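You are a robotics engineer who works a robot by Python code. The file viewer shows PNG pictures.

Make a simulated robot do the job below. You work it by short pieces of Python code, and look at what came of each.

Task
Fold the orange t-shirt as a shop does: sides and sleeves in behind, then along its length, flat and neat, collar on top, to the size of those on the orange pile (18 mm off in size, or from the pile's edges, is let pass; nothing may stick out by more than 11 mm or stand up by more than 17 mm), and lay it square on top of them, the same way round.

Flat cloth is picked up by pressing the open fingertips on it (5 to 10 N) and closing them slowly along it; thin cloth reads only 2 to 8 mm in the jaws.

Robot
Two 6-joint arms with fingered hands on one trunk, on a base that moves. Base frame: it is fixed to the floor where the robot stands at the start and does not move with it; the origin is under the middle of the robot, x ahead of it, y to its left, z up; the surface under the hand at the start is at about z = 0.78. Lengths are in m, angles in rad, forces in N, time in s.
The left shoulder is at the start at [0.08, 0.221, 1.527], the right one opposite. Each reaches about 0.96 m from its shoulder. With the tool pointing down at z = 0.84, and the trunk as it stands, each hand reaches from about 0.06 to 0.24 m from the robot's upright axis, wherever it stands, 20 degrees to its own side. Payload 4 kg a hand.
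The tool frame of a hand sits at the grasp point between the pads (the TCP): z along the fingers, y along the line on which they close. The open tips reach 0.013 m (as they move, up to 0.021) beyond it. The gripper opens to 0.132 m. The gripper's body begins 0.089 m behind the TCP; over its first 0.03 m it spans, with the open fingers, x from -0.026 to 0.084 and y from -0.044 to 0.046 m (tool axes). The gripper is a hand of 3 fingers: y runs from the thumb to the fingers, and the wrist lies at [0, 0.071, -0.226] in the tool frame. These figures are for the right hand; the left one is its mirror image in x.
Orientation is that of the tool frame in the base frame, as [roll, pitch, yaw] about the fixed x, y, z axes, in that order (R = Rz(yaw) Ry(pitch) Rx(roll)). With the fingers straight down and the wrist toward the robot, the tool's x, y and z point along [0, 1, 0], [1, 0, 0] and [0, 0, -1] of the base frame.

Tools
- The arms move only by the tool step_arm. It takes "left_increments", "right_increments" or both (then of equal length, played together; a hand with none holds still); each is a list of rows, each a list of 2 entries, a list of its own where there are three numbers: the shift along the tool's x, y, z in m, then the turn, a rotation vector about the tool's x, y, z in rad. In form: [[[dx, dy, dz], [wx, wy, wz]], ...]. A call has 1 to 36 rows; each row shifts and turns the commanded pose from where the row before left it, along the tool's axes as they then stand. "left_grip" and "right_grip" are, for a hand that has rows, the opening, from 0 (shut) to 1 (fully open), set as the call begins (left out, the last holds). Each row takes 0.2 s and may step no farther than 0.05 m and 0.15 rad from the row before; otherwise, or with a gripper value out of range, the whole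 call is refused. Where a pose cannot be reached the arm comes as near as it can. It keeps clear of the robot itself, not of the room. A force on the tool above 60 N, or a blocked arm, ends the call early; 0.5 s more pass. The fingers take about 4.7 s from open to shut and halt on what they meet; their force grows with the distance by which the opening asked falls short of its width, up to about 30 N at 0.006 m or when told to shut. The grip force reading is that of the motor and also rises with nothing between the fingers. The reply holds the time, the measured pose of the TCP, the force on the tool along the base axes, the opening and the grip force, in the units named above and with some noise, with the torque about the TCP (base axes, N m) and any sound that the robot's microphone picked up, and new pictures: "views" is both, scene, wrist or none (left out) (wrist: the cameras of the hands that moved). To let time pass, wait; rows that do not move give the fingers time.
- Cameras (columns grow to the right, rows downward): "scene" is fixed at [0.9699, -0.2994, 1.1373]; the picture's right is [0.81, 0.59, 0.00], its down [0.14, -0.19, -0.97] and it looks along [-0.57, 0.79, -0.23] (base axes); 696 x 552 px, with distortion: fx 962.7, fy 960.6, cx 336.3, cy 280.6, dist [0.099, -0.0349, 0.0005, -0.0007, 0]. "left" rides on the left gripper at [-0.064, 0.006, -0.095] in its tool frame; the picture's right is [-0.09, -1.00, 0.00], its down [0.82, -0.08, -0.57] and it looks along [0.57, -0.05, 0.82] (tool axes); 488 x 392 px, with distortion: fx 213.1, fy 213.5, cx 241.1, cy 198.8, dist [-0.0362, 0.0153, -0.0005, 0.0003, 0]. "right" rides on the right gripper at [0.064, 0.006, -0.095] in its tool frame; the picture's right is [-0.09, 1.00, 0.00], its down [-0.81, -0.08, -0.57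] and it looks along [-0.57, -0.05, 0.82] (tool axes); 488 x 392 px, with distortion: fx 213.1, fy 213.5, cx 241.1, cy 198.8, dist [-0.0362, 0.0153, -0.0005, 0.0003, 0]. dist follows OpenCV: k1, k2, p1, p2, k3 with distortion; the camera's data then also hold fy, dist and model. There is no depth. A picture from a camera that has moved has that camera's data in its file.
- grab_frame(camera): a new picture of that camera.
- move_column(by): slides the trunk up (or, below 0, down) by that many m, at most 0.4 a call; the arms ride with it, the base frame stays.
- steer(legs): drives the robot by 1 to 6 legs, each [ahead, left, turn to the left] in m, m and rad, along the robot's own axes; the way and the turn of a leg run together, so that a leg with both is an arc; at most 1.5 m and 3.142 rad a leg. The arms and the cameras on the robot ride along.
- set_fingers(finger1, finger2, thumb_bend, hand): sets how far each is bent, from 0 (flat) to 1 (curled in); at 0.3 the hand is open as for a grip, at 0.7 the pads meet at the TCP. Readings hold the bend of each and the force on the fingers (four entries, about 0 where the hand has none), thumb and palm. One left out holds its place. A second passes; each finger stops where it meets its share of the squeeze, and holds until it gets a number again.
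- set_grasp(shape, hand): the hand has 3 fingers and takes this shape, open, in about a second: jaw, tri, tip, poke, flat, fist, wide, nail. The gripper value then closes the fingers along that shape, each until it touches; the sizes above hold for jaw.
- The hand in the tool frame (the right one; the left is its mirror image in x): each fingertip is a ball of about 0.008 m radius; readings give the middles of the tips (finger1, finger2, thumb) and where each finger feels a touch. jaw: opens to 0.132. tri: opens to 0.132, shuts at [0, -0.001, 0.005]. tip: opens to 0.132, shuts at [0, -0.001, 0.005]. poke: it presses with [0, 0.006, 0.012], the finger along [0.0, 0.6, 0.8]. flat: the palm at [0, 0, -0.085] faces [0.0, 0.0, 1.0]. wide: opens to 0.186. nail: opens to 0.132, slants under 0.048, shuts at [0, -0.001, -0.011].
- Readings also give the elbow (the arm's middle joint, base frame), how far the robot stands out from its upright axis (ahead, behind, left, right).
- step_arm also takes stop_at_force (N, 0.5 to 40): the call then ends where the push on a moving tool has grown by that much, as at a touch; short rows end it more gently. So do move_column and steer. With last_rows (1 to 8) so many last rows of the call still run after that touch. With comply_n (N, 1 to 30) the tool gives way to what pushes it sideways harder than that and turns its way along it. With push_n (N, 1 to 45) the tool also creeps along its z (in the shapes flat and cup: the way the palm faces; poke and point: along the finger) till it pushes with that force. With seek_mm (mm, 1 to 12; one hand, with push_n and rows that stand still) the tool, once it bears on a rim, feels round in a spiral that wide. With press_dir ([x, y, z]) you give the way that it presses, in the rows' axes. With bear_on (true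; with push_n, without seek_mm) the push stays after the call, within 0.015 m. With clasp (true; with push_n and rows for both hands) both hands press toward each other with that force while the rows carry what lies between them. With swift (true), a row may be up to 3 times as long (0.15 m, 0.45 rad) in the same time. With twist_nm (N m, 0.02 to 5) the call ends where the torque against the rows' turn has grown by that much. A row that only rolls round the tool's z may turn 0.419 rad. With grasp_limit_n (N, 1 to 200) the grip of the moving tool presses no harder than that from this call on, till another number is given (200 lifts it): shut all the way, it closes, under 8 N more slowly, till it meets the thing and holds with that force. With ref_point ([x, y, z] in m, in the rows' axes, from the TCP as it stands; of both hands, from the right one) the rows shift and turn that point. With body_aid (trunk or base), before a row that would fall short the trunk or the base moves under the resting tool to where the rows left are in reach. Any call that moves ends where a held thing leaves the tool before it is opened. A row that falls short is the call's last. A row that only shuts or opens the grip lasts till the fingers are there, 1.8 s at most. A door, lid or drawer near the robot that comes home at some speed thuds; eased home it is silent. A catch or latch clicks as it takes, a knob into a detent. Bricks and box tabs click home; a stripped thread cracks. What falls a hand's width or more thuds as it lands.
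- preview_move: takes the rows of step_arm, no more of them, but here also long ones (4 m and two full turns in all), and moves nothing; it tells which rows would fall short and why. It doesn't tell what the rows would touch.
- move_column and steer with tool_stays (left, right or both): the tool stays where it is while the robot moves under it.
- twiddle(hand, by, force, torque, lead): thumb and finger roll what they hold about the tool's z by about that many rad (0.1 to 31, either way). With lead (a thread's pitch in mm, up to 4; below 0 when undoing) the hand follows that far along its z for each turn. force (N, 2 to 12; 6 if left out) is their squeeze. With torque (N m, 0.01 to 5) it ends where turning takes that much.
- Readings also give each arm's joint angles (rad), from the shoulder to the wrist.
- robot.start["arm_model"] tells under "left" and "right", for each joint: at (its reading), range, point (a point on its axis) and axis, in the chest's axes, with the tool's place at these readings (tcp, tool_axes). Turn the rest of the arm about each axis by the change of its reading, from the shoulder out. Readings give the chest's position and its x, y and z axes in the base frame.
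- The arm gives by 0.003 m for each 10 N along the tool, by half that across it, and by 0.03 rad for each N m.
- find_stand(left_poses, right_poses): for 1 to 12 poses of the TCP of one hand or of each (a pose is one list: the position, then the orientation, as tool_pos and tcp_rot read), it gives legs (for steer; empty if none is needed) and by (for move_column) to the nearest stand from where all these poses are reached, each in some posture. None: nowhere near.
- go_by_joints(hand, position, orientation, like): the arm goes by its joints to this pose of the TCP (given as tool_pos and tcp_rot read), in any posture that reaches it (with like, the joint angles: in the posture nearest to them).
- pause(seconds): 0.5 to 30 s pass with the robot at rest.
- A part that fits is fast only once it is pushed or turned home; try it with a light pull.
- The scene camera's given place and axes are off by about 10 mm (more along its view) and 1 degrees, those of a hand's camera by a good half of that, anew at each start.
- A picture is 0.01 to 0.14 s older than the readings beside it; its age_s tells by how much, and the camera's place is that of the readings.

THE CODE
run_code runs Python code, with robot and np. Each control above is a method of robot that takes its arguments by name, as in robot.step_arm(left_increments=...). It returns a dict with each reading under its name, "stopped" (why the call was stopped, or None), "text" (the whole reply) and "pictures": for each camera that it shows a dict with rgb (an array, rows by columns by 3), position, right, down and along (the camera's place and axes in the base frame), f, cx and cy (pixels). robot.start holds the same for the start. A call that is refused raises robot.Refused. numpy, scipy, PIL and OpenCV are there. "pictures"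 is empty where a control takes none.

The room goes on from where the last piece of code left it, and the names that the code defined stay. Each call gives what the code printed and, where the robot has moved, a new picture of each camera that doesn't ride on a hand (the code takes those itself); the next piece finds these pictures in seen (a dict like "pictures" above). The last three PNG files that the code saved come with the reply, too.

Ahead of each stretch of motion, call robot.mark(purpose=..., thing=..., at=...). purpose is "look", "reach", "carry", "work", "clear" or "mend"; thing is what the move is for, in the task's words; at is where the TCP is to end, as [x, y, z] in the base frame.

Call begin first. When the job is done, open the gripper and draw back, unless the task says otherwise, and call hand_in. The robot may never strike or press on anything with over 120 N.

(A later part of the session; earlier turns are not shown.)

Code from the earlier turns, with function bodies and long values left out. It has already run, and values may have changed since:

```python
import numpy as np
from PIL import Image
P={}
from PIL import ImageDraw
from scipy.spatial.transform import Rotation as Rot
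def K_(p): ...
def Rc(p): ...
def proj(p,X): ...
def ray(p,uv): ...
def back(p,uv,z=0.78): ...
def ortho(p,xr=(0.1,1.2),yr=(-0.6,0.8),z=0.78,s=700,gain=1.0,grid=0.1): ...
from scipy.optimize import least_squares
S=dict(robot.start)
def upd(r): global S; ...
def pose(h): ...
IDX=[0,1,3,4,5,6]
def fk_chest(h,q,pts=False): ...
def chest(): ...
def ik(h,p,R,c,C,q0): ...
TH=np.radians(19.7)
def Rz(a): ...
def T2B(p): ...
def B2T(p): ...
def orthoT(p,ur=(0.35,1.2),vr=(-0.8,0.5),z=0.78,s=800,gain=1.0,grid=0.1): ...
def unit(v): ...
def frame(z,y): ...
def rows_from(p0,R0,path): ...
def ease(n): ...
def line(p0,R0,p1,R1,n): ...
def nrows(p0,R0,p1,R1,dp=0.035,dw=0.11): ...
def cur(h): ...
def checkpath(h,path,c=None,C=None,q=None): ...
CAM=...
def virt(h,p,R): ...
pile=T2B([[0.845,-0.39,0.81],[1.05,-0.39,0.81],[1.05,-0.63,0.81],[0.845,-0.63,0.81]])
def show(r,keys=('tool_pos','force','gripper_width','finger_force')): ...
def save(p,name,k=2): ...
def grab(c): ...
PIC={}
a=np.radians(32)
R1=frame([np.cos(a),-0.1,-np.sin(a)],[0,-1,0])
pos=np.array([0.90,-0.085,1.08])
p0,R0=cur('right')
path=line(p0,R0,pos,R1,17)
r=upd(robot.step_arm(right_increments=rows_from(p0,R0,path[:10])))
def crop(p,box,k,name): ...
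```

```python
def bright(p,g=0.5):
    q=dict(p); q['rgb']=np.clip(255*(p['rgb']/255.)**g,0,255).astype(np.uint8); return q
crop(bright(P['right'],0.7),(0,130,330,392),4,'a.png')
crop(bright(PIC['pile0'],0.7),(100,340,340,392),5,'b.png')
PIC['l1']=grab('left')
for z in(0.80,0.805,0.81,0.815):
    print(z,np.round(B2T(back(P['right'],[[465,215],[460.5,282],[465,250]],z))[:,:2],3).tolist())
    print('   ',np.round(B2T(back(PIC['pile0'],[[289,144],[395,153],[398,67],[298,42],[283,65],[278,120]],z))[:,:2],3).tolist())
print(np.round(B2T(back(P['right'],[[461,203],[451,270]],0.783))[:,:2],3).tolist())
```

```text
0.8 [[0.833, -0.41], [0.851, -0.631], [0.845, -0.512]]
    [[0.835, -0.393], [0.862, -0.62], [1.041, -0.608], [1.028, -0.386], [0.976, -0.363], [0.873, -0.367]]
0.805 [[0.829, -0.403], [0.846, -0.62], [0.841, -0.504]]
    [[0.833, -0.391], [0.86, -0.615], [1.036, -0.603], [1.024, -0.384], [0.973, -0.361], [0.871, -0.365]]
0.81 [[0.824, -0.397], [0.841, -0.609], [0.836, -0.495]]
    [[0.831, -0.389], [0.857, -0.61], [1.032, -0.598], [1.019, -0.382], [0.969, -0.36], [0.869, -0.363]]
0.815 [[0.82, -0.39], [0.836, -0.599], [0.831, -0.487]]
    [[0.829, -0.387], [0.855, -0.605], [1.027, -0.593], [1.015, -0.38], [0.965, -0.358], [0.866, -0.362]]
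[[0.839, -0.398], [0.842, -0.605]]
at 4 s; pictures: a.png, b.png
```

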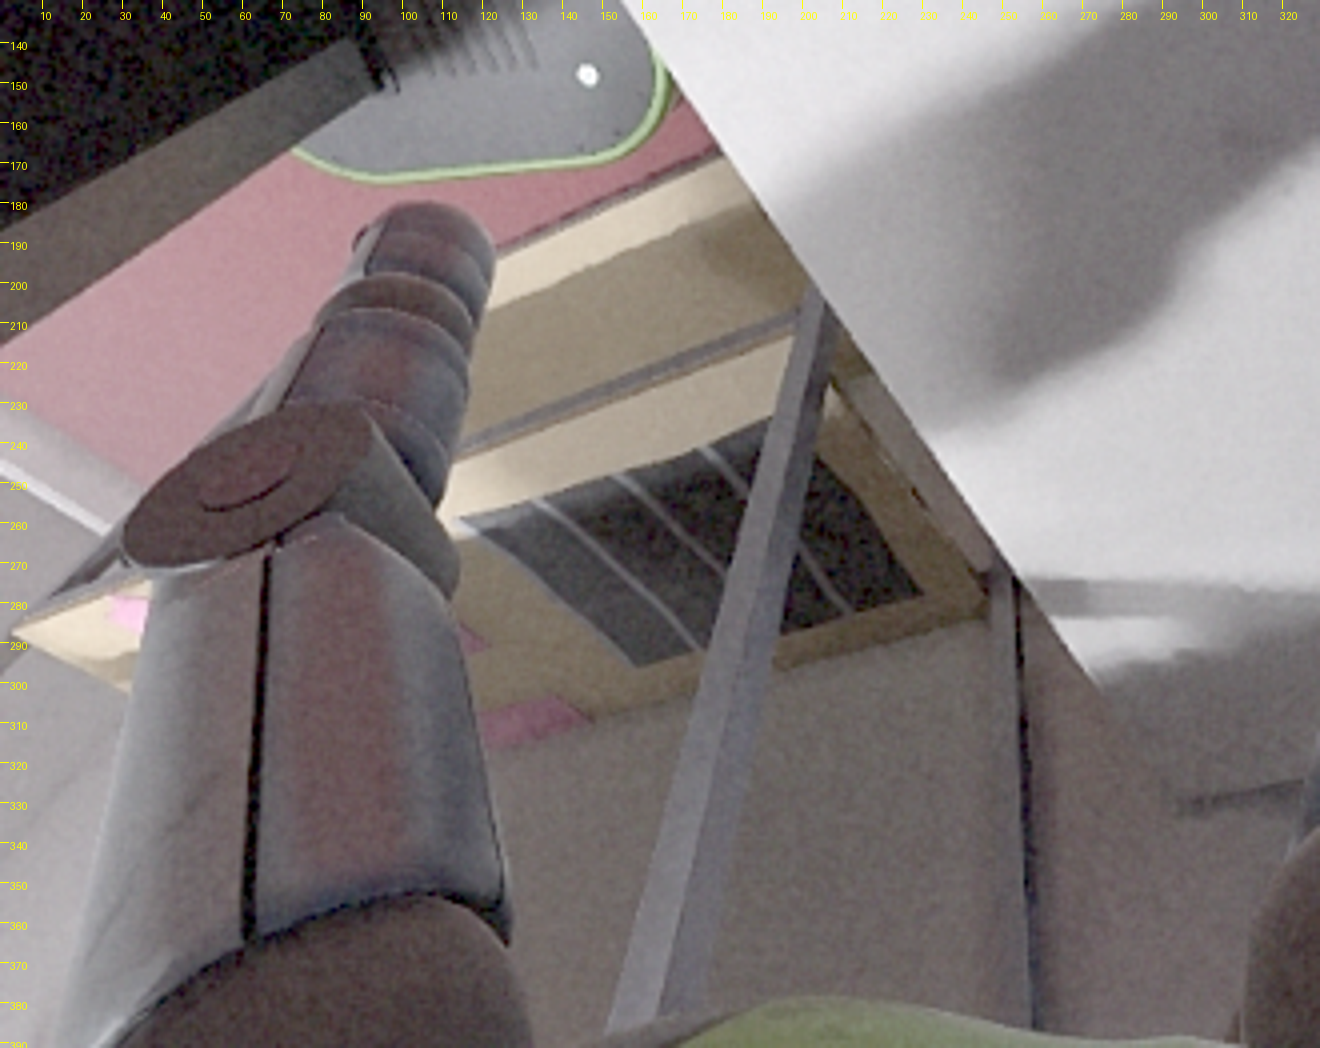

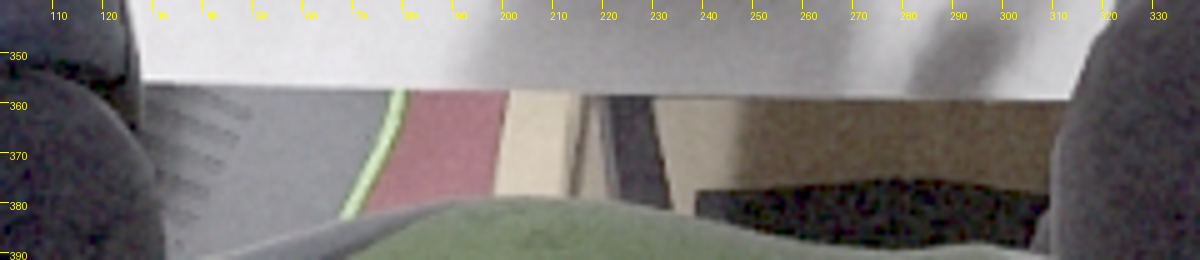

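```python
def toolT(yh,tilt=0.):
    # yh: level direction of tool y (table frame); tilt: fingers lean toward yh
    yh=unit([yh[0],yh[1],0]); Z=np.array([0,0,1.])
    return frame(-Z*np.cos(tilt)+yh*np.sin(tilt), yh*np.cos(tilt)+Z*np.sin(tilt))
def PB(pT,RT): return T2B(pT),Rz(TH)@RT
def dirv(a): return np.array([np.cos(a),np.sin(a),0])
VC=0.109
def sidepath(s,which,n=6,tilt=np.radians(55),yawf=1.0):
    out=[]
    for t in np.linspace(0,1,n):
        if which=='hem': u=0.51; r=0.061; ang=s*np.pi/2
        else: u=0.83; r=0.138; ang=s*(np.pi/2+np.radians(33)*(1-(1+yawf)*t))
        v=VC+s*(0.094+r*np.cos(np.pi*t)); z=0.795+0.65*r*np.sin(np.pi*t)+0.01*t
        out.append(PB([u,v,z],toolT(dirv(ang),tilt*t)))
    return out
def segdist(a,b,c,d):
    t=np.linspace(0,1,9)[:,None]; A=a+(b-a)*t; B=c+(d-c)*t
    return np.min(np.linalg.norm(A[:,None]-B[None],axis=2))
def caps(h,q,c,C):
    p,R,pts=fk_chest(h,q,True); W=lambda x:c+C@x
    cam=p+R@np.array(CAM[h]['pos'])
    return [(W(pts[1]),W(pts[2]),0.06),(W(pts[2]),W(pts[4]),0.05),(W(pts[4]),W(p-R[:,2]*0.12),0.05),(W(p-R[:,2]*0.1),W(p),0.025),(W(cam),W(cam),0.03)]
def clear(ql,qr,c,C):
    return min(segdist(a,b,e,f)-r1-r2 for a,b,r1 in caps('left',ql,c,C) for e,f,r2 in caps('right',qr,c,C))
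def standT(u,v,phi,zc): return T2B([u,v,zc]),Rz(TH+phi)
SEEDS=[[0,0.6,0,1.0,r,w,t] for r,w in((0,-1.0),(1.2,-1.0),(-1.2,-1.0)) for t in(-1.5,1.5)]
def bestpath(h,path,c,C):
    best=None; firsts=[]
    for sd in SEEDS:
        q,e,m=ik(h,*path[0],c,C,sd)
        if e>1e-3 or any(np.abs(q-f).max()<0.05 for f in firsts): continue
        firsts.append(q)
        o=checkpath(h,path,c,C,q); sc=min(x[2] if x[1]<1e-3 else -x[1] for x in o)
        if best is None or sc>best[0]: best=(sc,o)
    return best
import time; t0=time.time()
for st in [(0.22,0.12,-25,1.3),(0.25,0.15,-25,1.3),(0.22,0.2,-35,1.3),(0.25,0.1,-20,1.35),(0.22,0.1,-25,1.22),(0.22,0.08,25,1.3)]:
    c,C=standT(st[0],st[1],np.radians(st[2]),st[3]); res=[]
    for s in(-1,1):
        far,near=('left','right') if st[2]<0 else ('right','left')
        b={far:bestpath(far,sidepath(s,'sl'),c,C),near:bestpath(near,sidepath(s,'hem'),c,C)}
        if None in b.values(): res.append({k:(v and round(v[0],2)) for k,v in b.items()}); continue
        res.append(({k:round(v[0],2) for k,v in b.items()},round(min(clear(x[0],y[0],c,C) for x,y in zip(b['left'][1],b['right'][1])),3)))
    print(st,res,round(time.time()-t0))
```

```text
(0.22, 0.12, -25, 1.3) [({'left': np.float64(-0.04), 'right': np.float64(-0.0)}, np.float64(-0.022)), {'left': np.float64(-0.02), 'right': None}] 1
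(0.25, 0.15, -25, 1.3) [({'left': np.float64(-0.04), 'right': np.float64(-0.01)}, np.float64(-0.002)), {'left': np.float64(-0.02), 'right': None}] 1
(0.22, 0.2, -35, 1.3) [{'left': np.float64(-0.04), 'right': None}, {'left': np.float64(-0.02), 'right': None}] 2
(0.25, 0.1, -20, 1.35) [({'left': np.float64(-0.02), 'right': np.float64(0.1)}, np.float64(-0.038)), {'left': np.float64(0.03), 'right': None}] 3
(0.22, 0.1, -25, 1.22) [{'left': np.float64(-0.08), 'right': None}, {'left': np.float64(-0.06), 'right': None}] 3
(0.22, 0.08, 25, 1.3) [{'right': np.float64(-0.02), 'left': None}, ({'right': np.float64(-0.03), 'left': np.float64(-0.01)}, np.float64(-0.011))] 4
at 4 s; pictures: none, as the robot has not moved
```

```python
np.set_printoptions(suppress=True,linewidth=160)
for st in [(0.25,0.1,-20,1.35),(0.3,0.1,-20,1.45)]:
    c,C=standT(st[0],st[1],np.radians(st[2]),st[3])
    for s in(-1,1):
        for h,w in(('left','sl'),('right','hem')):
            pa=sidepath(s,w); b=bestpath(h,pa,c,C)
            o=b[1] if b else checkpath(h,pa,c,C,SEEDS[0])
            print(st,s,h,b is not None)
            for x in o[::5]+[o[2]]: print('    ',np.round(x[0][IDX],2),round(x[1],3))
```

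```text
(0.25, 0.1, -20, 1.35) -1 left True
     [-0.52  0.7   0.77 -0.67 -1.68 -1.29] 0.0
     [ 0.33 -0.07  1.8   0.22 -1.59 -0.96] 0.0
     [-0.23  0.41  1.53 -0.31 -2.01 -1.25] 0.015
(0.25, 0.1, -20, 1.35) -1 right True
     [-0.42 -0.31  2.1   0.7  -1.7   1.77] 0.0
     [-1.28  0.16  1.53 -0.16 -1.91  2.46] 0.0
     [-0.86 -0.17  2.14  0.28 -1.8   2.17] 0.0
(0.25, 0.1, -20, 1.35) 1 left True
     [ 0.64  0.09  1.71  0.66 -1.57  1.93] 0.0
     [-0.41  0.29  1.35 -0.26 -1.69  1.73] 0.0
     [ 0.23  0.22  1.83  0.33 -1.96  1.95] 0.0
(0.25, 0.1, -20, 1.35) 1 right False
     [-1.39  0.37  1.25 -0.4  -2.01 -0.71] 0.057
     [-0.81 -0.23  1.95  0.24 -1.61 -1.08] 0.0
     [-1.24  0.08  1.82 -0.21 -2.01 -0.77] 0.03
(0.3, 0.1, -20, 1.45) -1 left True
     [-0.58  0.79  0.28 -0.66 -1.4  -0.99] 0.0
     [ 0.33 -0.18  1.61  0.22 -1.3  -1.02] 0.0
     [-0.29  0.28  1.46 -0.28 -1.89 -1.11] 0.0
(0.3, 0.1, -20, 1.45) -1 right True
     [-0.43 -0.43  1.89  0.7  -1.44  1.57] 0.0
     [-1.38  0.12  1.29 -0.13 -1.64  2.6 ] 0.0
     [-0.96 -0.32  1.97  0.26 -1.47  2.18] 0.0
(0.3, 0.1, -20, 1.45) 1 left True
     [ 0.68 -0.03  1.55  0.69 -1.38  1.73] 0.0
     [-0.49  0.24  1.13 -0.25 -1.45  1.87] 0.0
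     [ 0.21  0.03  1.78  0.31 -1.72  1.88] 0.0
(0.3, 0.1, -20, 1.45) 1 right False
     [-1.49  0.42  0.95 -0.3  -2.01 -0.47] 0.001
     [-0.9  -0.32  1.73  0.23 -1.29 -1.07] 0.0
     [-1.35  0.05  1.62 -0.17 -1.93 -0.61] 0.0
at 4 s; pictures: none, as the robot has not moved
```

```python
f=back(P['scene'],[[70,457]],0.0)[0]; print('left side table leg foot',B2T(f))
d=ray(P['scene'],[[72,191]])[0]; t=np.linalg.norm((f-P['scene']['position'])[:2])/np.linalg.norm(d[:2]); print('top z',(P['scene']['position']+d*t)[2])
print('top back',B2T(back(P['scene'],[[0,186],[0,205],[72,191]],(P['scene']['position']+d*t)[2])))
def evalstand(st,s,far,near):
    c,C=standT(st[0],st[1],np.radians(st[2]),st[3])
    a=bestpath(far,sidepath(s,'sl'),c,C)
    if a is None or a[0]<0: return None
    b=bestpath(near,sidepath(s,'hem'),c,C)
    if b is None or b[0]<0: return None
    d={far:a,near:b}
    return round(a[0],2),round(b[0],2),round(min(clear(x[0],y[0],c,C) for x,y in zip(d['left'][1],d['right'][1])),3)
rng=np.random.default_rng(0); t0=time.time(); RES=[]
while time.time()-t0<100:
    phi=rng.uniform(-50,50); st=(round(rng.uniform(0.2,0.36),2),round(rng.uniform(0.03,0.25)-phi/600,2),round(phi),round(rng.uniform(1.38,1.56),2))
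    far,near=('left','right') if phi<0 else ('right','left')
    RES.append((st,evalstand(st,-1,far,near),evalstand(st,1,far,near)))
sc=lambda x: -9 if x is None else min(x[0],x[1],x[2]*3)
print(len(RES))
for key in (lambda r:sc(r[1]),lambda r:sc(r[2]),lambda r:min(sc(r[1]),sc(r[2]))):
    for r in sorted(RES,key=key,reverse=True)[:6]: print(r[0],[None if x is None else [float(y) for y in x] for x in r[1:]])
    print()
```

```text
left side table leg foot [-0.63713523  1.66664827  0.        ]
top z 0.765150630879987
top back [[-0.83161368  1.71926116  0.76515063]
 [-0.62951239  1.42653333  0.76515063]
 [-0.59441719  1.69330007  0.76515063]]
240
(0.29, 0.15, -48, 1.52) [[0.26, 0.34, 0.013], [0.45, 0.17, -0.034]]
(0.32, 0.02, 42, 1.55) [[0.56, 0.24, 0.003], None]
(0.29, -0.03, 40, 1.51) [[0.29, 0.2, 0.002], None]
(0.34, 0.02, 26, 1.51) [[0.47, 0.08, 0.001], None]
(0.33, 0.19, -43, 1.44) [[0.0, 0.25, 0.002], None]
(0.36, 0.11, 7, 1.53) [[0.38, 0.15, 0.0], None]

(0.35, 0.24, -38, 1.53) [None, [0.43, 0.18, 0.019]]
(0.32, 0.33, -49, 1.49) [None, [0.22, 0.21, 0.016]]
(0.35, 0.11, 31, 1.51) [[0.43, 0.16, -0.043], [0.2, 0.3, 0.014]]
(0.34, 0.09, 39, 1.51) [[0.43, 0.15, -0.041], [0.2, 0.29, 0.013]]
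(0.33, 0.06, 35, 1.46) [None, [0.07, 0.38, 0.004]]
(0.31, 0.16, 32, 1.52) [None, [0.27, 0.31, -0.008]]

(0.29, 0.15, -48, 1.52) [[0.26, 0.34, 0.013], [0.45, 0.17, -0.034]]
(0.34, 0.09, 39, 1.51) [[0.43, 0.15, -0.041], [0.2, 0.29, 0.013]]
(0.35, 0.11, 31, 1.51) [[0.43, 0.16, -0.043], [0.2, 0.3, 0.014]]
(0.35, 0.1, 40, 1.47) [[0.31, 0.06, -0.066], [0.08, 0.25, -0.011]]
(0.26, 0.1, 36, 1.47) [[0.31, 0.16, -0.076], [0.16, 0.44, -0.017]]
(0.29, 0.16, 19, 1.47) [[0.32, 0.1, -0.077], [0.18, 0.35, -0.019]]
at 4 s; pictures: none, as the robot has not moved
```

```python
def greenpts(p):
    a=p['rgb'].astype(int); m=(a[...,1]>a[...,0]+15)&(a[...,1]>a[...,2]+35)&(a[...,1]>90)
    ys,xs=np.nonzero(m); return np.c_[xs,ys]
g1=greenpts(P['right']); g1=g1[g1[:,1]<200]; g2=greenpts(PIC['pile0']); g2=g2[(g2[:,1]<380)&(g2[:,0]<190)&(g2[:,1]>355)]
for z in(0.1,0.15,0.2,0.25,0.3):
    a=back(P['right'],g1,z); b=back(PIC['pile0'],g2,z)
    print(z,a.min(0)[:2].round(3),a.max(0)[:2].round(3),b.min(0)[:2].round(3),b.max(0)[:2].round(3))
def caps(h,q,c,C):
    p,R,pts=fk_chest(h,q,True); W=lambda x:c+C@x
    cam=p+R@np.array(CAM[h]['pos'])
    return [(W(pts[1]),W(pts[2]),0.05),(W(pts[2]),W(pts[4]),0.045),(W(pts[4]),W(p-R[:,2]*0.12),0.045),(W(p-R[:,2]*0.1),W(p),0.025),(W(cam),W(cam),0.025)]
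def clear2(ql,qr,c,C):
    return min((segdist(a,b,e,f)-r1-r2,i,j) for i,(a,b,r1) in enumerate(caps('left',ql,c,C)) for j,(e,f,r2) in enumerate(caps('right',qr,c,C)))
for st in[(0.29,0.1,-48,1.52),(0.30,0.07,42,1.52),(0.30,0.07,30,1.50)]:
    c,C=standT(st[0],st[1],np.radians(st[2]),st[3]); far,near=('left','right') if st[2]<0 else ('right','left')
    for s in(-1,1):
        d={far:bestpath(far,sidepath(s,'sl'),c,C),near:bestpath(near,sidepath(s,'hem'),c,C)}
        if None in d.values(): print(st,s,'none',[k for k in d if d[k] is None]); continue
        print(st,s,{k:round(float(v[0]),2) for k,v in d.items()},[(round(float(a),3),i,j) for a,i,j in[clear2(x[0],y[0],c,C) for x,y in zip(d['left'][1],d['right'][1])]])
```

```text
0.1 [-0.37  -0.305] [0.167 0.244] [-0.047 -0.269] [ 0.057 -0.251]
0.15 [-0.322 -0.281] [0.188 0.239] [-0.009 -0.256] [ 0.09  -0.239]
0.2 [-0.274 -0.257] [0.208 0.235] [ 0.029 -0.244] [ 0.123 -0.227]
0.25 [-0.226 -0.234] [0.228 0.23 ] [ 0.066 -0.231] [ 0.156 -0.216]
0.3 [-0.178 -0.21 ] [0.249 0.225] [ 0.104 -0.218] [ 0.188 -0.204]
(0.29, 0.1, -48, 1.52) -1 {'left': 0.27, 'right': 0.26} [(0.122, 1, 1), (0.105, 1, 1), (0.073, 1, 1), (0.026, 1, 1), (0.008, 0, 1), (-0.007, 0, 1)]
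(0.29, 0.1, -48, 1.52) 1 none ['right']
(0.3, 0.07, 42, 1.52) -1 {'right': 0.46, 'left': 0.21} [(-0.017, 1, 0), (-0.019, 1, 0), (0.001, 1, 0), (0.054, 1, 1), (0.087, 1, 1), (0.092, 1, 1)]
(0.3, 0.07, 42, 1.52) 1 none ['right']
(0.3, 0.07, 30, 1.5) -1 {'right': 0.42, 'left': 0.16} [(-0.02, 1, 0), (-0.019, 1, 1), (0.014, 1, 1), (0.063, 1, 1), (0.088, 1, 1), (0.092, 1, 1)]
(0.3, 0.07, 30, 1.5) 1 none ['right']
at 4 s; pictures: none, as the robot has not moved
```

```python
def base_ok(u,v,phi):
    R=Rz(np.radians(phi))[:2,:2]; o=np.array([u,v])
    def dist(pt):
        l=np.abs(R.T@(np.array(pt)-o))-0.16; return np.linalg.norm(np.maximum(l,0))-0.075
    leg=min(dist(p) for p in[(0.45,0.34),(0.52,0.34),(0.45,0.41)])
    rack=min(dist((x,-0.35)) for x in np.arange(-0.3,0.33,0.03))
    rear=min((o+R@[-0.29,y])[1] for y in(-0.1,0.1))+0.35
    col=0.44-max((o+R@[-0.06,y])[0] for y in(-0.11,0.11))
    return min(leg,rack,rear,col)
def sidepath(s,which,n=5,tilt=np.radians(50),yawf=1.0):
    out=[]
    for t in np.linspace(0,1,n):
        if which=='hem': u=0.51; r=0.061; ang=s*np.pi/2
        else: u=0.83; r=0.138; ang=s*(np.pi/2+np.radians(33)*(1-(1+yawf)*t))
        v=VC+s*(0.094+r*np.cos(np.pi*t)); z=0.795+0.65*r*np.sin(np.pi*t)+0.01*t
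        out.append(PB([u,v,z],toolT(dirv(ang),tilt*t)))
    return out
def evalstand(st,s):
    if base_ok(*st[:3])<0.04: return None
    far,near=('left','right') if st[2]<0 else ('right','left')
    c,C=standT(st[0],st[1],np.radians(st[2]),st[3])
    a=bestpath(far,sidepath(s,'sl'),c,C)
    if a is None or a[0]<0: return None
    b=bestpath(near,sidepath(s,'hem'),c,C)
    if b is None or b[0]<0: return None
    d={far:a,near:b}
    return round(float(a[0]),2),round(float(b[0]),2),round(float(min(clear(x[0],y[0],c,C) for x,y in zip(d['left'][1],d['right'][1]))),3)
t0=time.time(); RES=[]
while time.time()-t0<200:
    phi=rng.uniform(-70,70); st=(round(rng.uniform(0.18,0.42),2),round(rng.uniform(-0.03,0.3),2),round(phi),round(rng.uniform(1.42,1.56),2))
    if base_ok(*st[:3])<0.04: continue
    RES.append((st,evalstand(st,-1),evalstand(st,1)))
print(len(RES))
for key in (lambda r:sc(r[1]),lambda r:sc(r[2]),lambda r:min(sc(r[1]),sc(r[2]))):
    for r in sorted(RES,key=key,reverse=True)[:9]: print(r)
    print()
```

```text
448
((0.4, 0.06, -19, 1.53), (0.27, 0.13, 0.034), None)
((0.39, 0.0, 23, 1.53), (0.42, 0.08, 0.038), None)
((0.4, 0.03, -27, 1.55), (0.31, 0.16, 0.024), None)
((0.34, 0.07, -39, 1.56), (0.37, 0.23, 0.024), None)
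((0.38, 0.01, -19, 1.56), (0.38, 0.13, 0.021), None)
((0.38, -0.0, -10, 1.55), (0.23, 0.06, 0.026), None)
((0.34, 0.01, 33, 1.52), (0.52, 0.14, 0.017), None)
((0.28, 0.12, -43, 1.51), (0.24, 0.38, 0.014), None)
((0.4, -0.0, -13, 1.56), (0.38, 0.04, 0.024), None)

((0.32, 0.01, 49, 1.48), (0.37, 0.12, -0.035), (0.11, 0.3, 0.034))
((0.31, 0.0, 59, 1.47), (0.33, 0.14, -0.059), (0.09, 0.26, 0.012))
((0.31, 0.02, 44, 1.45), (0.29, 0.02, -0.051), (0.03, 0.26, 0.026))
((0.29, 0.03, 39, 1.44), None, (0.03, 0.27, 0.023))
((0.29, -0.0, 61, 1.48), (0.32, 0.15, -0.055), (0.13, 0.31, 0.009))
((0.31, 0.07, 58, 1.51), (0.19, 0.04, -0.02), (0.22, 0.26, 0.009))
((0.31, 0.09, 53, 1.51), (0.28, 0.06, -0.021), (0.23, 0.26, 0.008))
((0.28, 0.01, 60, 1.48), (0.34, 0.15, -0.057), (0.13, 0.33, 0.005))
((0.31, -0.0, 66, 1.47), (0.14, 0.08, -0.052), (0.1, 0.26, -0.004))

((0.31, 0.07, 58, 1.51), (0.19, 0.04, -0.02), (0.22, 0.26, 0.009))
((0.31, 0.09, 53, 1.51), (0.28, 0.06, -0.021), (0.23, 0.26, 0.008))
((0.32, 0.01, 49, 1.48), (0.37, 0.12, -0.035), (0.11, 0.3, 0.034))
((0.24, 0.04, 67, 1.49), (0.12, 0.08, -0.044), (0.21, 0.31, -0.021))
((0.31, 0.02, 44, 1.45), (0.29, 0.02, -0.051), (0.03, 0.26, 0.026))
((0.31, -0.0, 66, 1.47), (0.14, 0.08, -0.052), (0.1, 0.26, -0.004))
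((0.28, 0.09, 61, 1.49), (0.11, 0.02, -0.055), (0.21, 0.23, -0.024))
((0.29, -0.0, 61, 1.48), (0.32, 0.15, -0.055), (0.13, 0.31, 0.009))
((0.28, 0.01, 60, 1.48), (0.34, 0.15, -0.057), (0.13, 0.33, 0.005))
at 4 s; pictures: none, as the robot has not moved
```

```python
def sidepath(s,which,n=5,tilt=np.radians(50),yawf=1.0,tilth=np.radians(40)):
    out=[]
    for t in np.linspace(0,1,n):
        if which=='hem': u=0.51; r=0.061; R=toolT(dirv(-s*np.pi/2),-tilth*t)
        else: u=0.83; r=0.138; R=toolT(dirv(s*(np.pi/2+np.radians(33)*(1-(1+yawf)*t))),tilt*t)
        v=VC+s*(0.094+r*np.cos(np.pi*t)); z=0.795+0.65*r*np.sin(np.pi*t)+0.01*t
        out.append(PB([u,v,z],R))
    return out
def evalstand(st,s,verbose=False):
    far,near=('left','right') if s>0 else ('right','left')
    c,C=standT(st[0],st[1],np.radians(st[2]),st[3])
    a=bestpath(far,sidepath(s,'sl'),c,C)
    b=bestpath(near,sidepath(s,'hem'),c,C)
    if a is None or b is None: return (a and round(float(a[0]),2),b and round(float(b[0]),2),None)
    d={far:a,near:b}
    if verbose:
        for h in d:
            for x in d[h][1]: print(h,np.round(x[0][IDX],2),round(x[1],3))
    return round(float(a[0]),2),round(float(b[0]),2),round(float(min(clear(x[0],y[0],c,C) for x,y in zip(d['left'][1],d['right'][1]))),3)
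for u in(0.2,0.25,0.3,0.35):
    for zc in(1.4,1.45,1.5):
        st=(u,0.07,0,zc); print(st,round(base_ok(*st[:3]),3),evalstand(st,-1),evalstand(st,1))
```

```text
(0.2, 0.07, 0, 1.4) 0.067 (-0.02, 0.53, 0.091) (0.31, 0.55, 0.056)
(0.2, 0.07, 0, 1.45) 0.067 (-0.04, 0.55, 0.117) (-0.01, 0.62, 0.087)
(0.2, 0.07, 0, 1.5) 0.067 (-0.06, 0.57, 0.108) (-0.04, 0.72, 0.126)
(0.25, 0.07, 0, 1.4) 0.042 (0.3, 0.51, 0.079) (0.23, 0.43, 0.038)
(0.25, 0.07, 0, 1.45) 0.042 (-0.02, 0.57, 0.103) (0.37, 0.49, 0.065)
(0.25, 0.07, 0, 1.5) 0.042 (-0.04, 0.59, 0.124) (-0.01, 0.58, 0.1)
(0.3, 0.07, 0, 1.4) 0.035 (0.25, 0.41, 0.07) (0.18, 0.3, 0.023)
(0.3, 0.07, 0, 1.45) 0.035 (0.31, 0.47, 0.094) (0.32, 0.35, 0.048)
(0.3, 0.07, 0, 1.5) 0.035 (-0.02, 0.54, 0.119) (0.46, 0.42, 0.08)
(0.35, 0.07, 0, 1.4) 0.035 (0.21, 0.23, 0.064) (0.15, 0.14, 0.009)
(0.35, 0.07, 0, 1.45) 0.035 (0.34, 0.27, 0.088) (0.28, 0.18, 0.034)
(0.35, 0.07, 0, 1.5) 0.035 (-0.0, 0.33, 0.112) (0.42, 0.23, 0.063)
at 4 s; pictures: none, as the robot has not moved
```

```python
def leg_to(u,v,phi_deg):
    x,y,h=S['robot x, y, heading']; tgt=T2B([u,v,0])[:2]; th=TH+np.radians(phi_deg)-h
    d=Rz(-h)[:2,:2]@(tgt-[x,y])
    if abs(th)<1e-4: return [float(d[0]),float(d[1]),0.]
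    A=np.array([[np.sin(th),-(1-np.cos(th))],[1-np.cos(th),np.sin(th)]])/th
    a=np.linalg.solve(A,d); return [float(a[0]),float(a[1]),float(th)]
def where(): 
    x,y,h=S['robot x, y, heading']; print('stand',B2T([x,y,0])[:2].round(4),round(np.degrees(h-TH),2),'chest',S['chest position'])
lg=leg_to(0.265,0.06,0); print(lg)
robot.mark(purpose='reach',thing='orange t-shirt',at=T2B([0.83,-0.12,0.80]).tolist())
r=upd(robot.steer(legs=[lg])); show(r); where()
PIC['r2']=grab('right'); PIC['l2']=grab('left')
if r['stopped'] is None:
    r=upd(robot.move_column(by=-0.105)); show(r); where()
PIC['r3']=grab('right'); PIC['l3']=grab('left')
save(PIC['r2'],'a.png'); save(PIC['l2'],'b.png'); orthoT(PIC['r2'],(0.4,1.2),(-0.8,0.45),s=900).save('c.png')
```

```text
[0.24971843086888515, 0.10669934045692991, 0.3438298626428829]
t 6.3 stopped None
  left T [0.9915, 0.2857, 0.9942] {'force': [0.1, -0.9, 0.1], 'gripper_width': 0.132, 'finger_force': 0.0}
  right T [1.03, 0.0473, 1.0413] {'force': [-0.4, 0.7, -0.1], 'gripper_width': 0.132, 'finger_force': 0.0}
stand [0.2663 0.0624] 0.18 chest [0.2332, 0.1509, 1.5265]
t 8.3 stopped None
  left T [0.9902, 0.2848, 0.8907] {'force': [0.5, -0.4, -0.3], 'gripper_width': 0.132, 'finger_force': 0.0}
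  right T [1.028, 0.0466, 0.9372] {'force': [0.4, 0.6, 0.0], 'gripper_width': 0.132, 'finger_force': 0.1}
stand [0.2663 0.0623] 0.18 chest [0.2313, 0.1492, 1.4219]
at 8 s; pictures: scene, a.png, b.png, c.png
```

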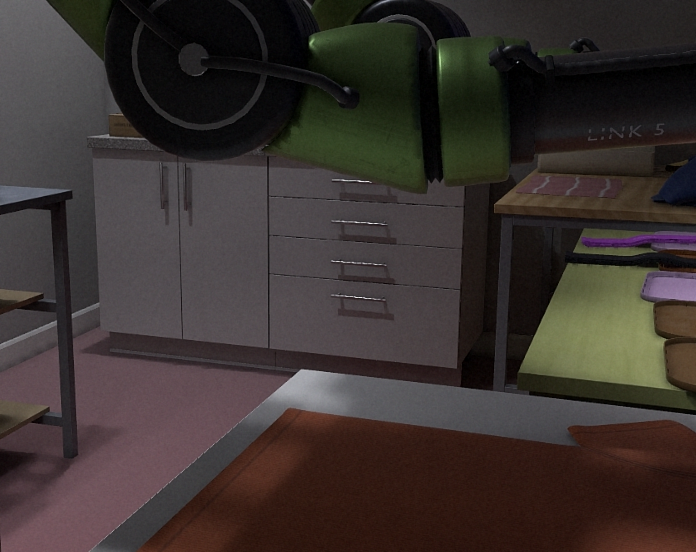

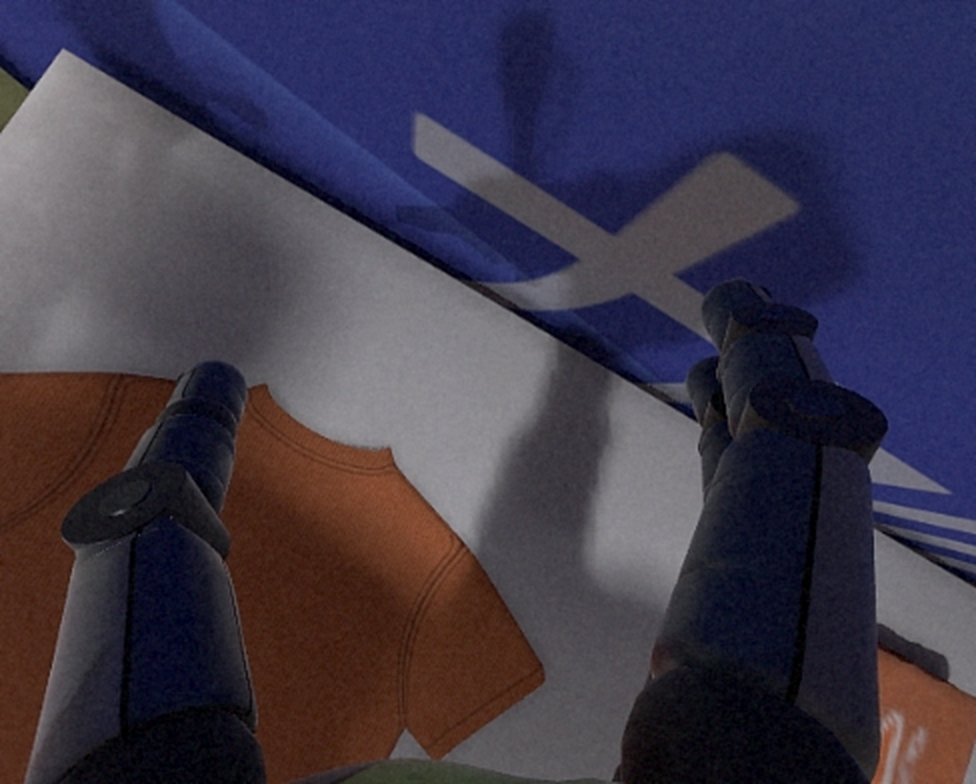

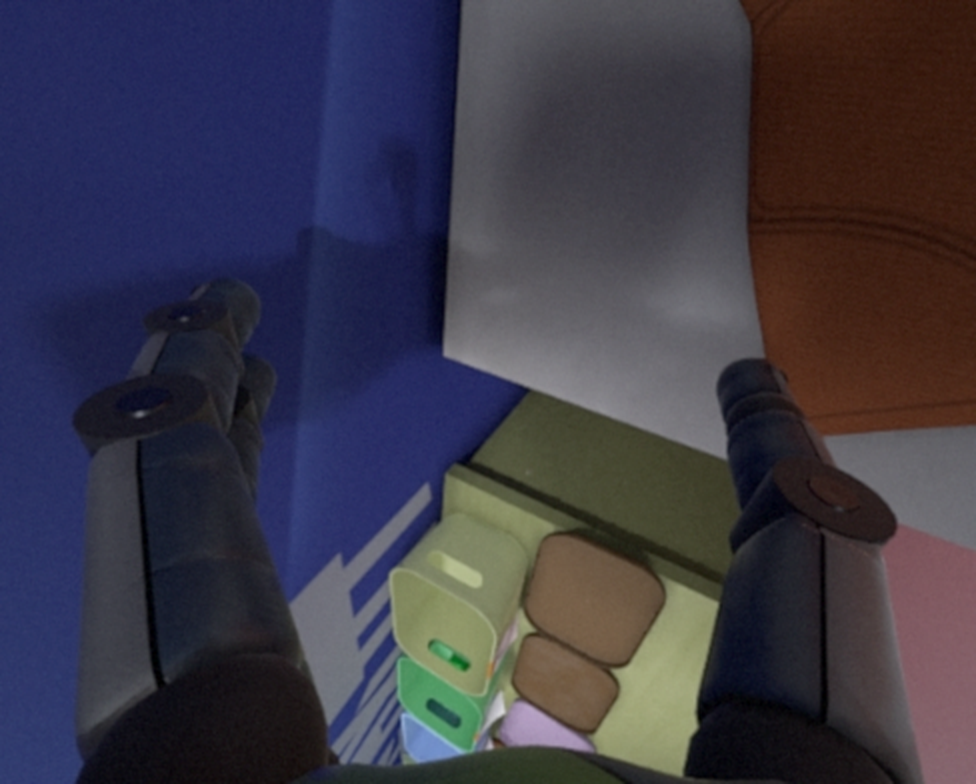

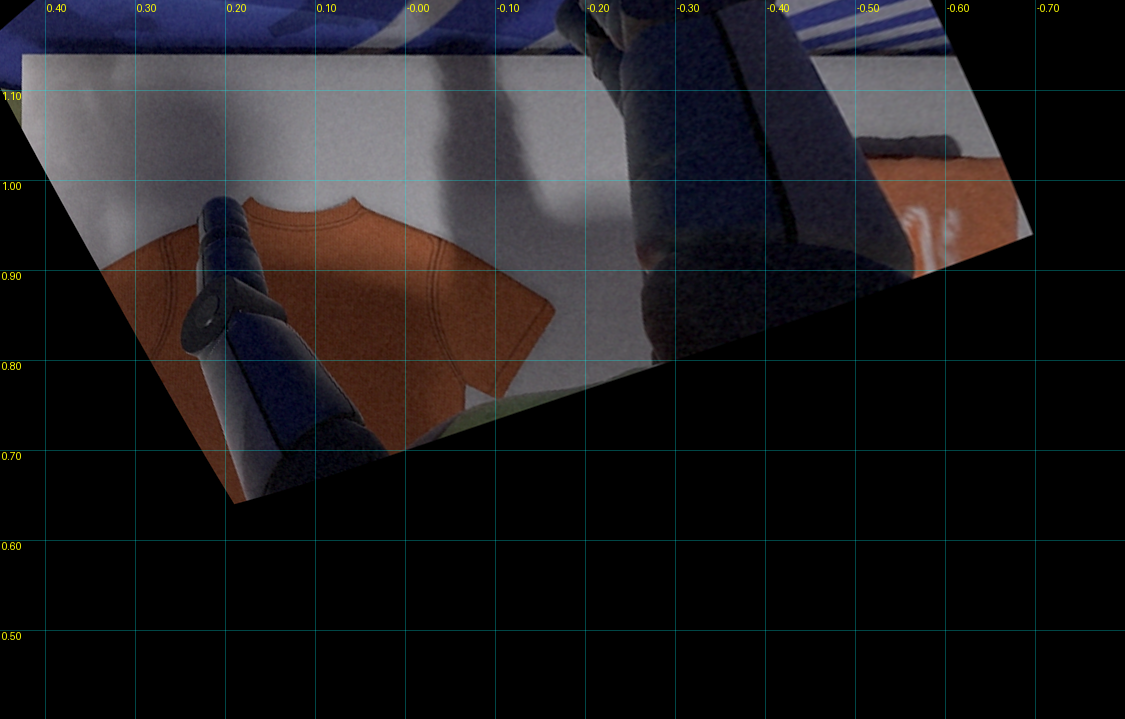

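```python
def both(pl,pr):
    kw={}
    if pl is not None: kw['left_increments']=rows_from(*cur('left'),pl)
    if pr is not None: kw['right_increments']=rows_from(*cur('right'),pr)
    return kw
def check2(pl,pr,prev=True):
    c,C=chest(); n=len(pl or pr)
    ol=checkpath('left',pl or [cur('left')]*n); o_r=checkpath('right',pr or [cur('right')]*n)
    print('err',round(max(x[1] for x in ol),4),round(max(x[1] for x in o_r),4),'margin',round(min(x[2] for x in ol),2),round(min(x[2] for x in o_r),2),'clear',np.round([clear(a[0],b[0],c,C) for a,b in zip(ol,o_r)],2))
    print('end q',np.round(ol[-1][0][IDX],2),np.round(o_r[-1][0][IDX],2))
    if prev:
        try: print(robot.preview_move(**both(pl,pr))['text'])
        except Exception as e: print('preview',e)
    return ol,o_r
gl=PB([0.51,-0.043,0.86],toolT(dirv(np.pi/2)))
gr=PB([0.83,-0.122,0.86],toolT(dirv(-np.radians(123))))
n=max(nrows(*cur('left'),*gl),nrows(*cur('right'),*gr)); print(n)
pl=line(*cur('left'),*gl,n); pr=line(*cur('right'),*gr,n)
# gentle rise in the middle keeps the open fingers clear of the cloth
pl=[(p+[0,0,0.02*np.sin(np.pi*(i+1)/n)],R) for i,(p,R) in enumerate(pl)]
ol,o_r=check2(pl,pr)
print(np.round([x[2] for x in ol],2),np.round([x[2] for x in o_r],2))
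```

```text
17
err 0.01 0.0 margin 0.0 0.61 clear [0.12 0.11 0.1  0.09 0.08 0.08 0.08 0.08 0.09 0.1  0.11 0.11 0.09 0.08 0.07 0.07 0.06]
end q [-0.99 -0.2   1.99  0.39 -1.21  2.53] [ 0.05  0.18  1.57  0.6  -1.39  2.1 ]
left hand would fall short: row 4, 5, 6, 7 (row 4: joint 5 at its end (1 is at the shoulder); short by 0.01 m and 0.035 rad; another posture of the arm reaches the last pose; with body_aid the robot looks for a place from which the rows are in reach)
left fingertips at the last pose, as now bent (base frame): [[0.48, 0.205, 0.855], [0.457, 0.197, 0.855], [0.519, 0.061, 0.855]]
right fingertips at the last pose, as now bent (base frame): [[0.818, 0.09, 0.855], [0.795, 0.095, 0.855], [0.841, 0.238, 0.856]]
[0.14 0.08 0.03 0.   0.   0.   0.   0.   0.07 0.15 0.24 0.34 0.45 0.56 0.56 0.57 0.47] [0.62 0.62 0.61 0.61 0.61 0.61 0.61 0.61 0.61 0.61 0.62 0.62 0.62 0.62 0.62 0.62 0.61]
at 8 s; pictures: scene
```

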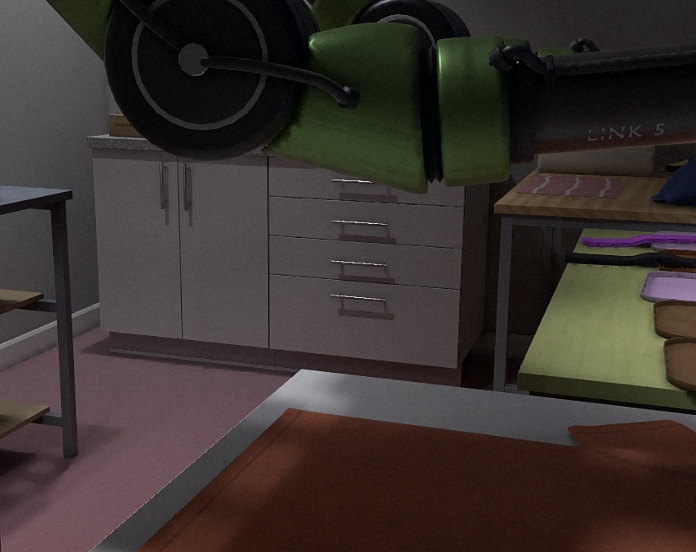

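```python
def smooth(t): t=np.clip(t,0,1); return t*t*(3-2*t)
pl0,Rl0=cur('left'); n=19
RT0=Rz(-TH)@Rl0
def Rleft(t):
    th=np.radians(28.5)*(1-smooth((t-0.3)/0.7)); psi=np.pi/2*(0.5*min(1,t/0.85)+0.5*smooth(t/0.85))
    return Rz(TH)@Rot.from_euler('y',-th).as_matrix()@toolT(dirv(psi))
print(np.degrees(Rot.from_matrix(Rleft(0).T@Rl0).magnitude()))
pl=[(p+[0,0,0.012*np.sin(np.pi*(i+1)/n)],Rleft((i+1)/n)) for i,(p,R) in enumerate(line(pl0,Rl0,*gl,n))]
pr=line(*cur('right'),*gr,n)
ol,o_r=check2(pl,pr)
kw=both(pl,pr); print(max(np.linalg.norm(x[0]) for x in kw['left_increments']),max(np.linalg.norm(x[1]) for x in kw['left_increments']))
if max(x[1] for x in ol)<1e-3:
    robot.mark(purpose='reach',thing='right sleeve and hem of the orange t-shirt',at=gr[0].tolist())
    r=upd(robot.step_arm(**kw,left_grip=0.048/0.132,right_grip=0.048/0.132)); show(r)
    print(r['left_fingertips'],r['right_fingertips'],r['left_bend'])
    PIC['r4']=grab('right'); PIC['l4']=grab('left'); save(PIC['r4'],'a.png'); save(PIC['l4'],'b.png')
```

```text
0.27892539460589677
err 0.0 0.0 margin 0.08 0.61 clear [0.12 0.12 0.11 0.1  0.1  0.09 0.09 0.1  0.1  0.11 0.12 0.13 0.12 0.11 0.1  0.09 0.08 0.07 0.06]
end q [-0.99 -0.2   1.99  0.39 -1.21  2.53] [ 0.05  0.18  1.57  0.6  -1.39  2.1 ]
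every row is in reach
left fingertips at the last pose, as now bent (base frame): [[0.48, 0.205, 0.854], [0.457, 0.197, 0.854], [0.519, 0.06, 0.855]]
right fingertips at the last pose, as now bent (base frame): [[0.818, 0.09, 0.855], [0.795, 0.096, 0.855], [0.841, 0.238, 0.856]]
0.03828041774425907 0.12765979709352127
t 13.3 stopped None
  left T [0.5086, -0.043, 0.8596] {'force': [0.0, 0.2, 0.5], 'gripper_width': 0.0473, 'finger_force': 0.0}
  right T [0.8306, -0.1226, 0.8603] {'force': [0.3, 0.4, 0.0], 'gripper_width': 0.0471, 'finger_force': 0.0}
[[-0.0119, 0.0319, 0.0049], [0.0116, 0.0314, 0.0051], [0.0006, -0.0327, 0.0045]] [[0.0119, 0.0316, 0.0054], [-0.0122, 0.0316, 0.0052], [0.0, -0.0339, 0.004]] [0.56, 0.56, 0.56]
at 13 s; pictures: scene, a.png, b.png
```

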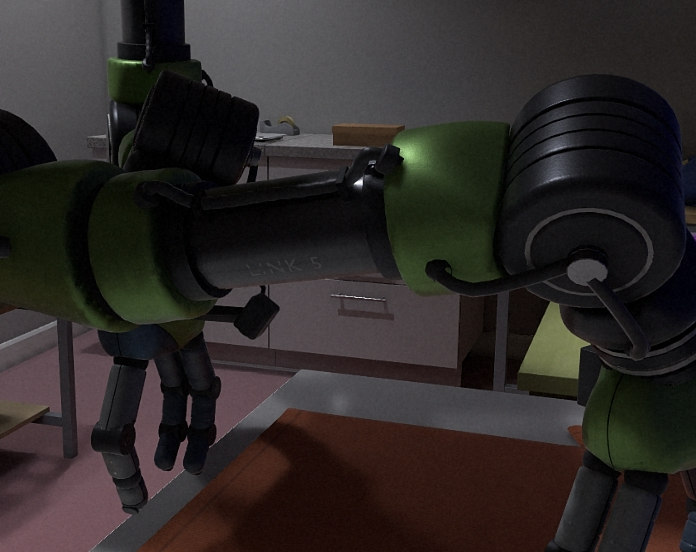

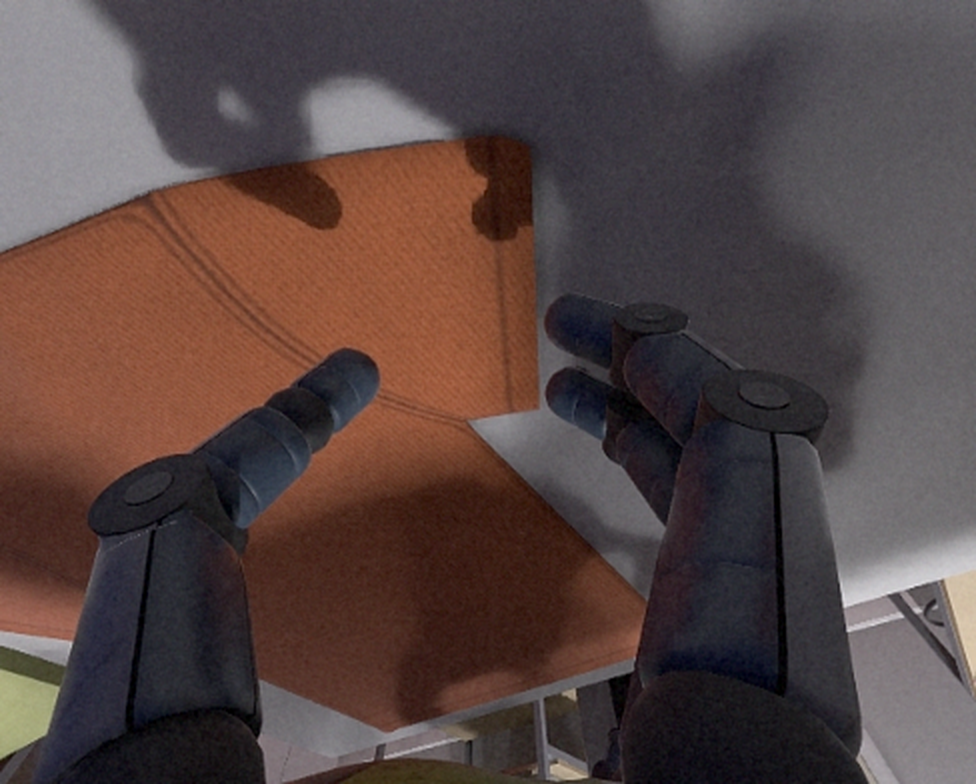

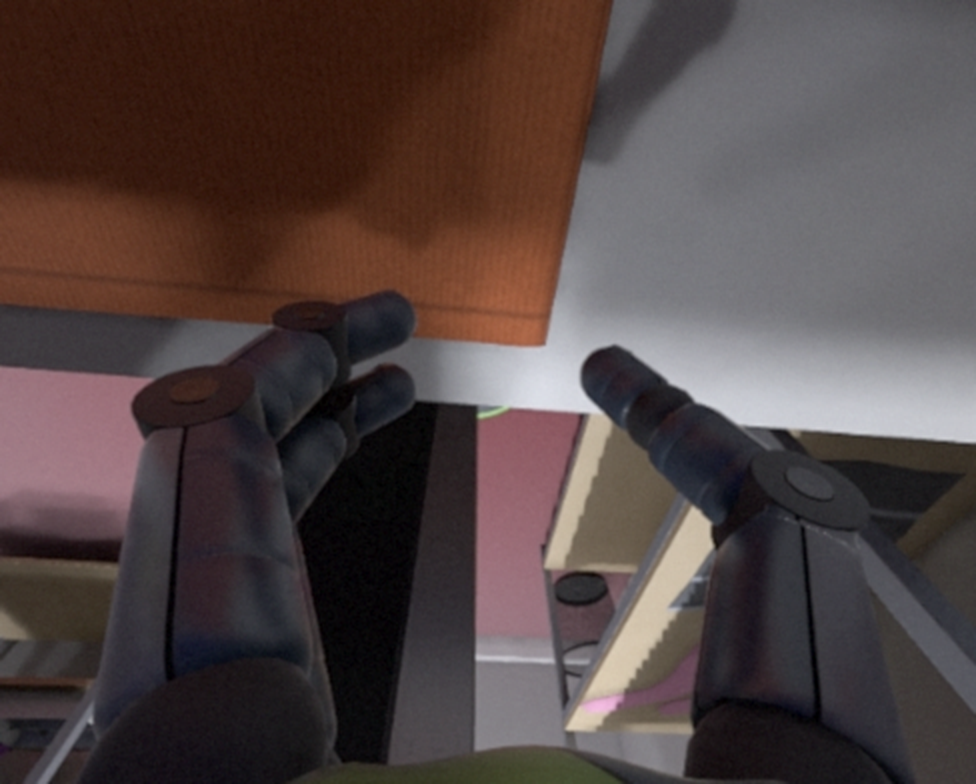

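```python
PIC['l0']=P['left']; PIC['r0']=P['right']; PIC['s0']=P['scene']
OBS={'l0':dict(tipR=(476,44),cufR=(640,105),pitR=(621,180),nkR=(421,358),nkL=(450,456),tipL=(578,621),cufL=(661,613),pitL=(651,582),tFL=(407,577)),
'r0':dict(hemR=(349,226),cufR=(808,68)),
'pile0':dict(nkR=(60,6),tipR=(327,216),cufR=(231,319),pitR=(187,294),tFR=(888,96)),
'r2':dict(nkL=(266,383),nkR=(390,447),tipR=(545,676),cufR=(437,760),pitR=(407,729),tFL=(64,48)),
'l2':dict(tFL=(444,356)),
'r4':dict(tipR=(530,143),cufR=(538,408),pitR=(467,421),hemL=(390,733)),
'l4':dict(hemR=(546,346)),
's0':dict(hemL=(580,816),cufL=(1135,857),pitL=(1162,892),tNL=(604,740))}
LINES={'near':{'r0':[(130,0),(330,295),(545,597)],'pile0':[(260,713),(620,719)],'l4':[(10,367),(480,405),(960,441)],'s0':[(180,1103),(400,915)]},
       'far':{'l0':[(177,0),(300,310)],'pile0':[(610,1)],'r2':[(400,244),(690,418)],'l2':[(462,2)]}}
def camname(k): return 'scene' if k[0]=='s' else ('left' if k[0]=='l' else 'right')
CAL={c:np.zeros(6) for c in('left','right','scene')}
def corr(p,c,x=None):
    x=CAL[c] if x is None else x
    R=Rc(p); q=dict(p); q['position']=p['position']+R.T@x[:3]
    R2=Rot.from_rotvec(x[3:]).as_matrix()@R; q['right'],q['down'],q['along']=R2; return q
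names=sorted({n for o in OBS.values() for n in o})
init={}
for k,o in OBS.items():
    for n,uv in o.items():
        if n not in init or k[0]!='s': init[n]=B2T(back(PIC[k],[np.array(uv)/2-.25])[0])[:2]
TIPS={'r4':('right',[((352,376),[0.0,-0.0339,0.004]),((572,320),[0.0119,0.0316,0.0054]),((572,394),[-0.0122,0.0316,0.0052])]),
      'l4':('left',[((608,374),[0.0006,-0.0327,0.0045]),((389,317),[-0.0119,0.0319,0.0049]),((389,391),[0.0116,0.0314,0.0051])])}
TP={h:cur(h) for h in('left','right')}
def resid(x,det=False):
    cal={'left':x[:6],'right':x[6:12],'scene':x[12:18]}; z=x[18]; pts=dict(zip(names,x[23:].reshape(-1,2))); r=[]; lab=[]
    for k,o in OBS.items():
        p=corr(PIC[k],None,cal[camname(k)]); w=0.5 if k[0]=='s' else 1
        for n,uv in o.items():
            e=proj(p,T2B([*pts[n],z+(0 if n[0]=='t' and n[1].isupper() else 0.002)]))-(np.array(uv)/2-.25); r+=list(e*w); lab+=[(k,n)]*2
    for j,(ln,d) in enumerate(LINES.items()):
        for k,uvs in d.items():
            p=corr(PIC[k],None,cal[camname(k)]); X=B2T(back(p,np.array(uvs)/2-.25,z))
            r+=list((X[:,0]-x[19+j]-x[21]*X[:,1])/0.002); lab+=[(k,ln)]*len(X)
    for n,j in(('tFL',20),('tFR',20),('tNL',19)): r.append((pts[n][0]-x[j]-x[21]*pts[n][1])/0.001); lab.append((n,''))
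    r.append((pts['tFL'][1]-pts['tNL'][1]+x[21]*0.69)/0.001); lab.append(('left edge',''))
    for k,(h,l) in TIPS.items():
        p=corr(PIC[k],None,cal[h])
        for uv,t in l: r+=list((proj(p,TP[h][0]+TP[h][1]@t)-(np.array(uv)/2-.25))/2.0); lab+=[(k,'tip')]*2
    for c in cal:
        s=1 if c=='scene' else 0.55
        r+=list(cal[c][:3]/(0.008*s))+list(cal[c][3:]/(0.014*s)); lab+=[(c,'prior')]*6
    r+=[(z-0.78)/0.01,x[22]]; lab+=[('z',''),('','')]
    return (np.array(r),lab) if det else np.array(r)
x0=np.r_[np.zeros(18),0.78,0.44,1.13,0,0,np.concatenate([init[n] for n in names])]
sol=least_squares(resid,x0,loss='soft_l1'); x=sol.x
CAL={'left':x[:6],'right':x[6:12],'scene':x[12:18]}
print({k:v.round(4) for k,v in CAL.items()},x[18:22].round(4))
SH=dict(zip(names,x[23:].reshape(-1,2)))
for n in names: print(n,SH[n].round(4))
r_,lab=resid(x,True); print(np.sqrt(np.mean(r_**2)),[(l,round(float(v),1)) for l,v in zip(lab,r_) if abs(v)>1.3])
orthoT(corr(PIC['r4'],'right'),(0.7,1.0),(-0.25,0.05),z=x[18]+.002,s=2500,grid=0.05).save('a.png')
orthoT(corr(PIC['l4'],'left'),(0.4,0.7),(-0.2,0.1),z=x[18]+.002,s=2500,grid=0.05).save('b.png')
```

```text
{'left': array([-0.0038,  0.0055, -0.0054, -0.002 ,  0.0049, -0.0027]), 'right': array([ 0.0055,  0.0031, -0.0035, -0.0042,  0.0066, -0.0002]), 'scene': array([-0.003 ,  0.    , -0.0003, -0.014 ,  0.0226,  0.0191])} [0.7812 0.4409 1.1401 0.0021]
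cufL [0.7593 0.335 ]
cufR [ 0.7585 -0.1083]
hemL [0.4749 0.2919]
hemR [ 0.4793 -0.0702]
nkL [0.9807 0.169 ]
nkR [0.9804 0.0519]
pitL [0.7715 0.2936]
pitR [ 0.7729 -0.0723]
tFL [1.1412 0.4279]
tFR [ 1.1384 -0.7484]
tNL [0.4417 0.4293]
tipL [0.8568 0.3938]
tipR [ 0.8579 -0.1703]
0.6107082499497597 [(('r4', 'tipR'), -1.3), (('r4', 'cufR'), -1.4), (('r0', 'near'), -1.7), (('scene', 'prior'), 1.6), (('scene', 'prior'), 1.4)]
at 13 s; pictures: a.png, b.png
```

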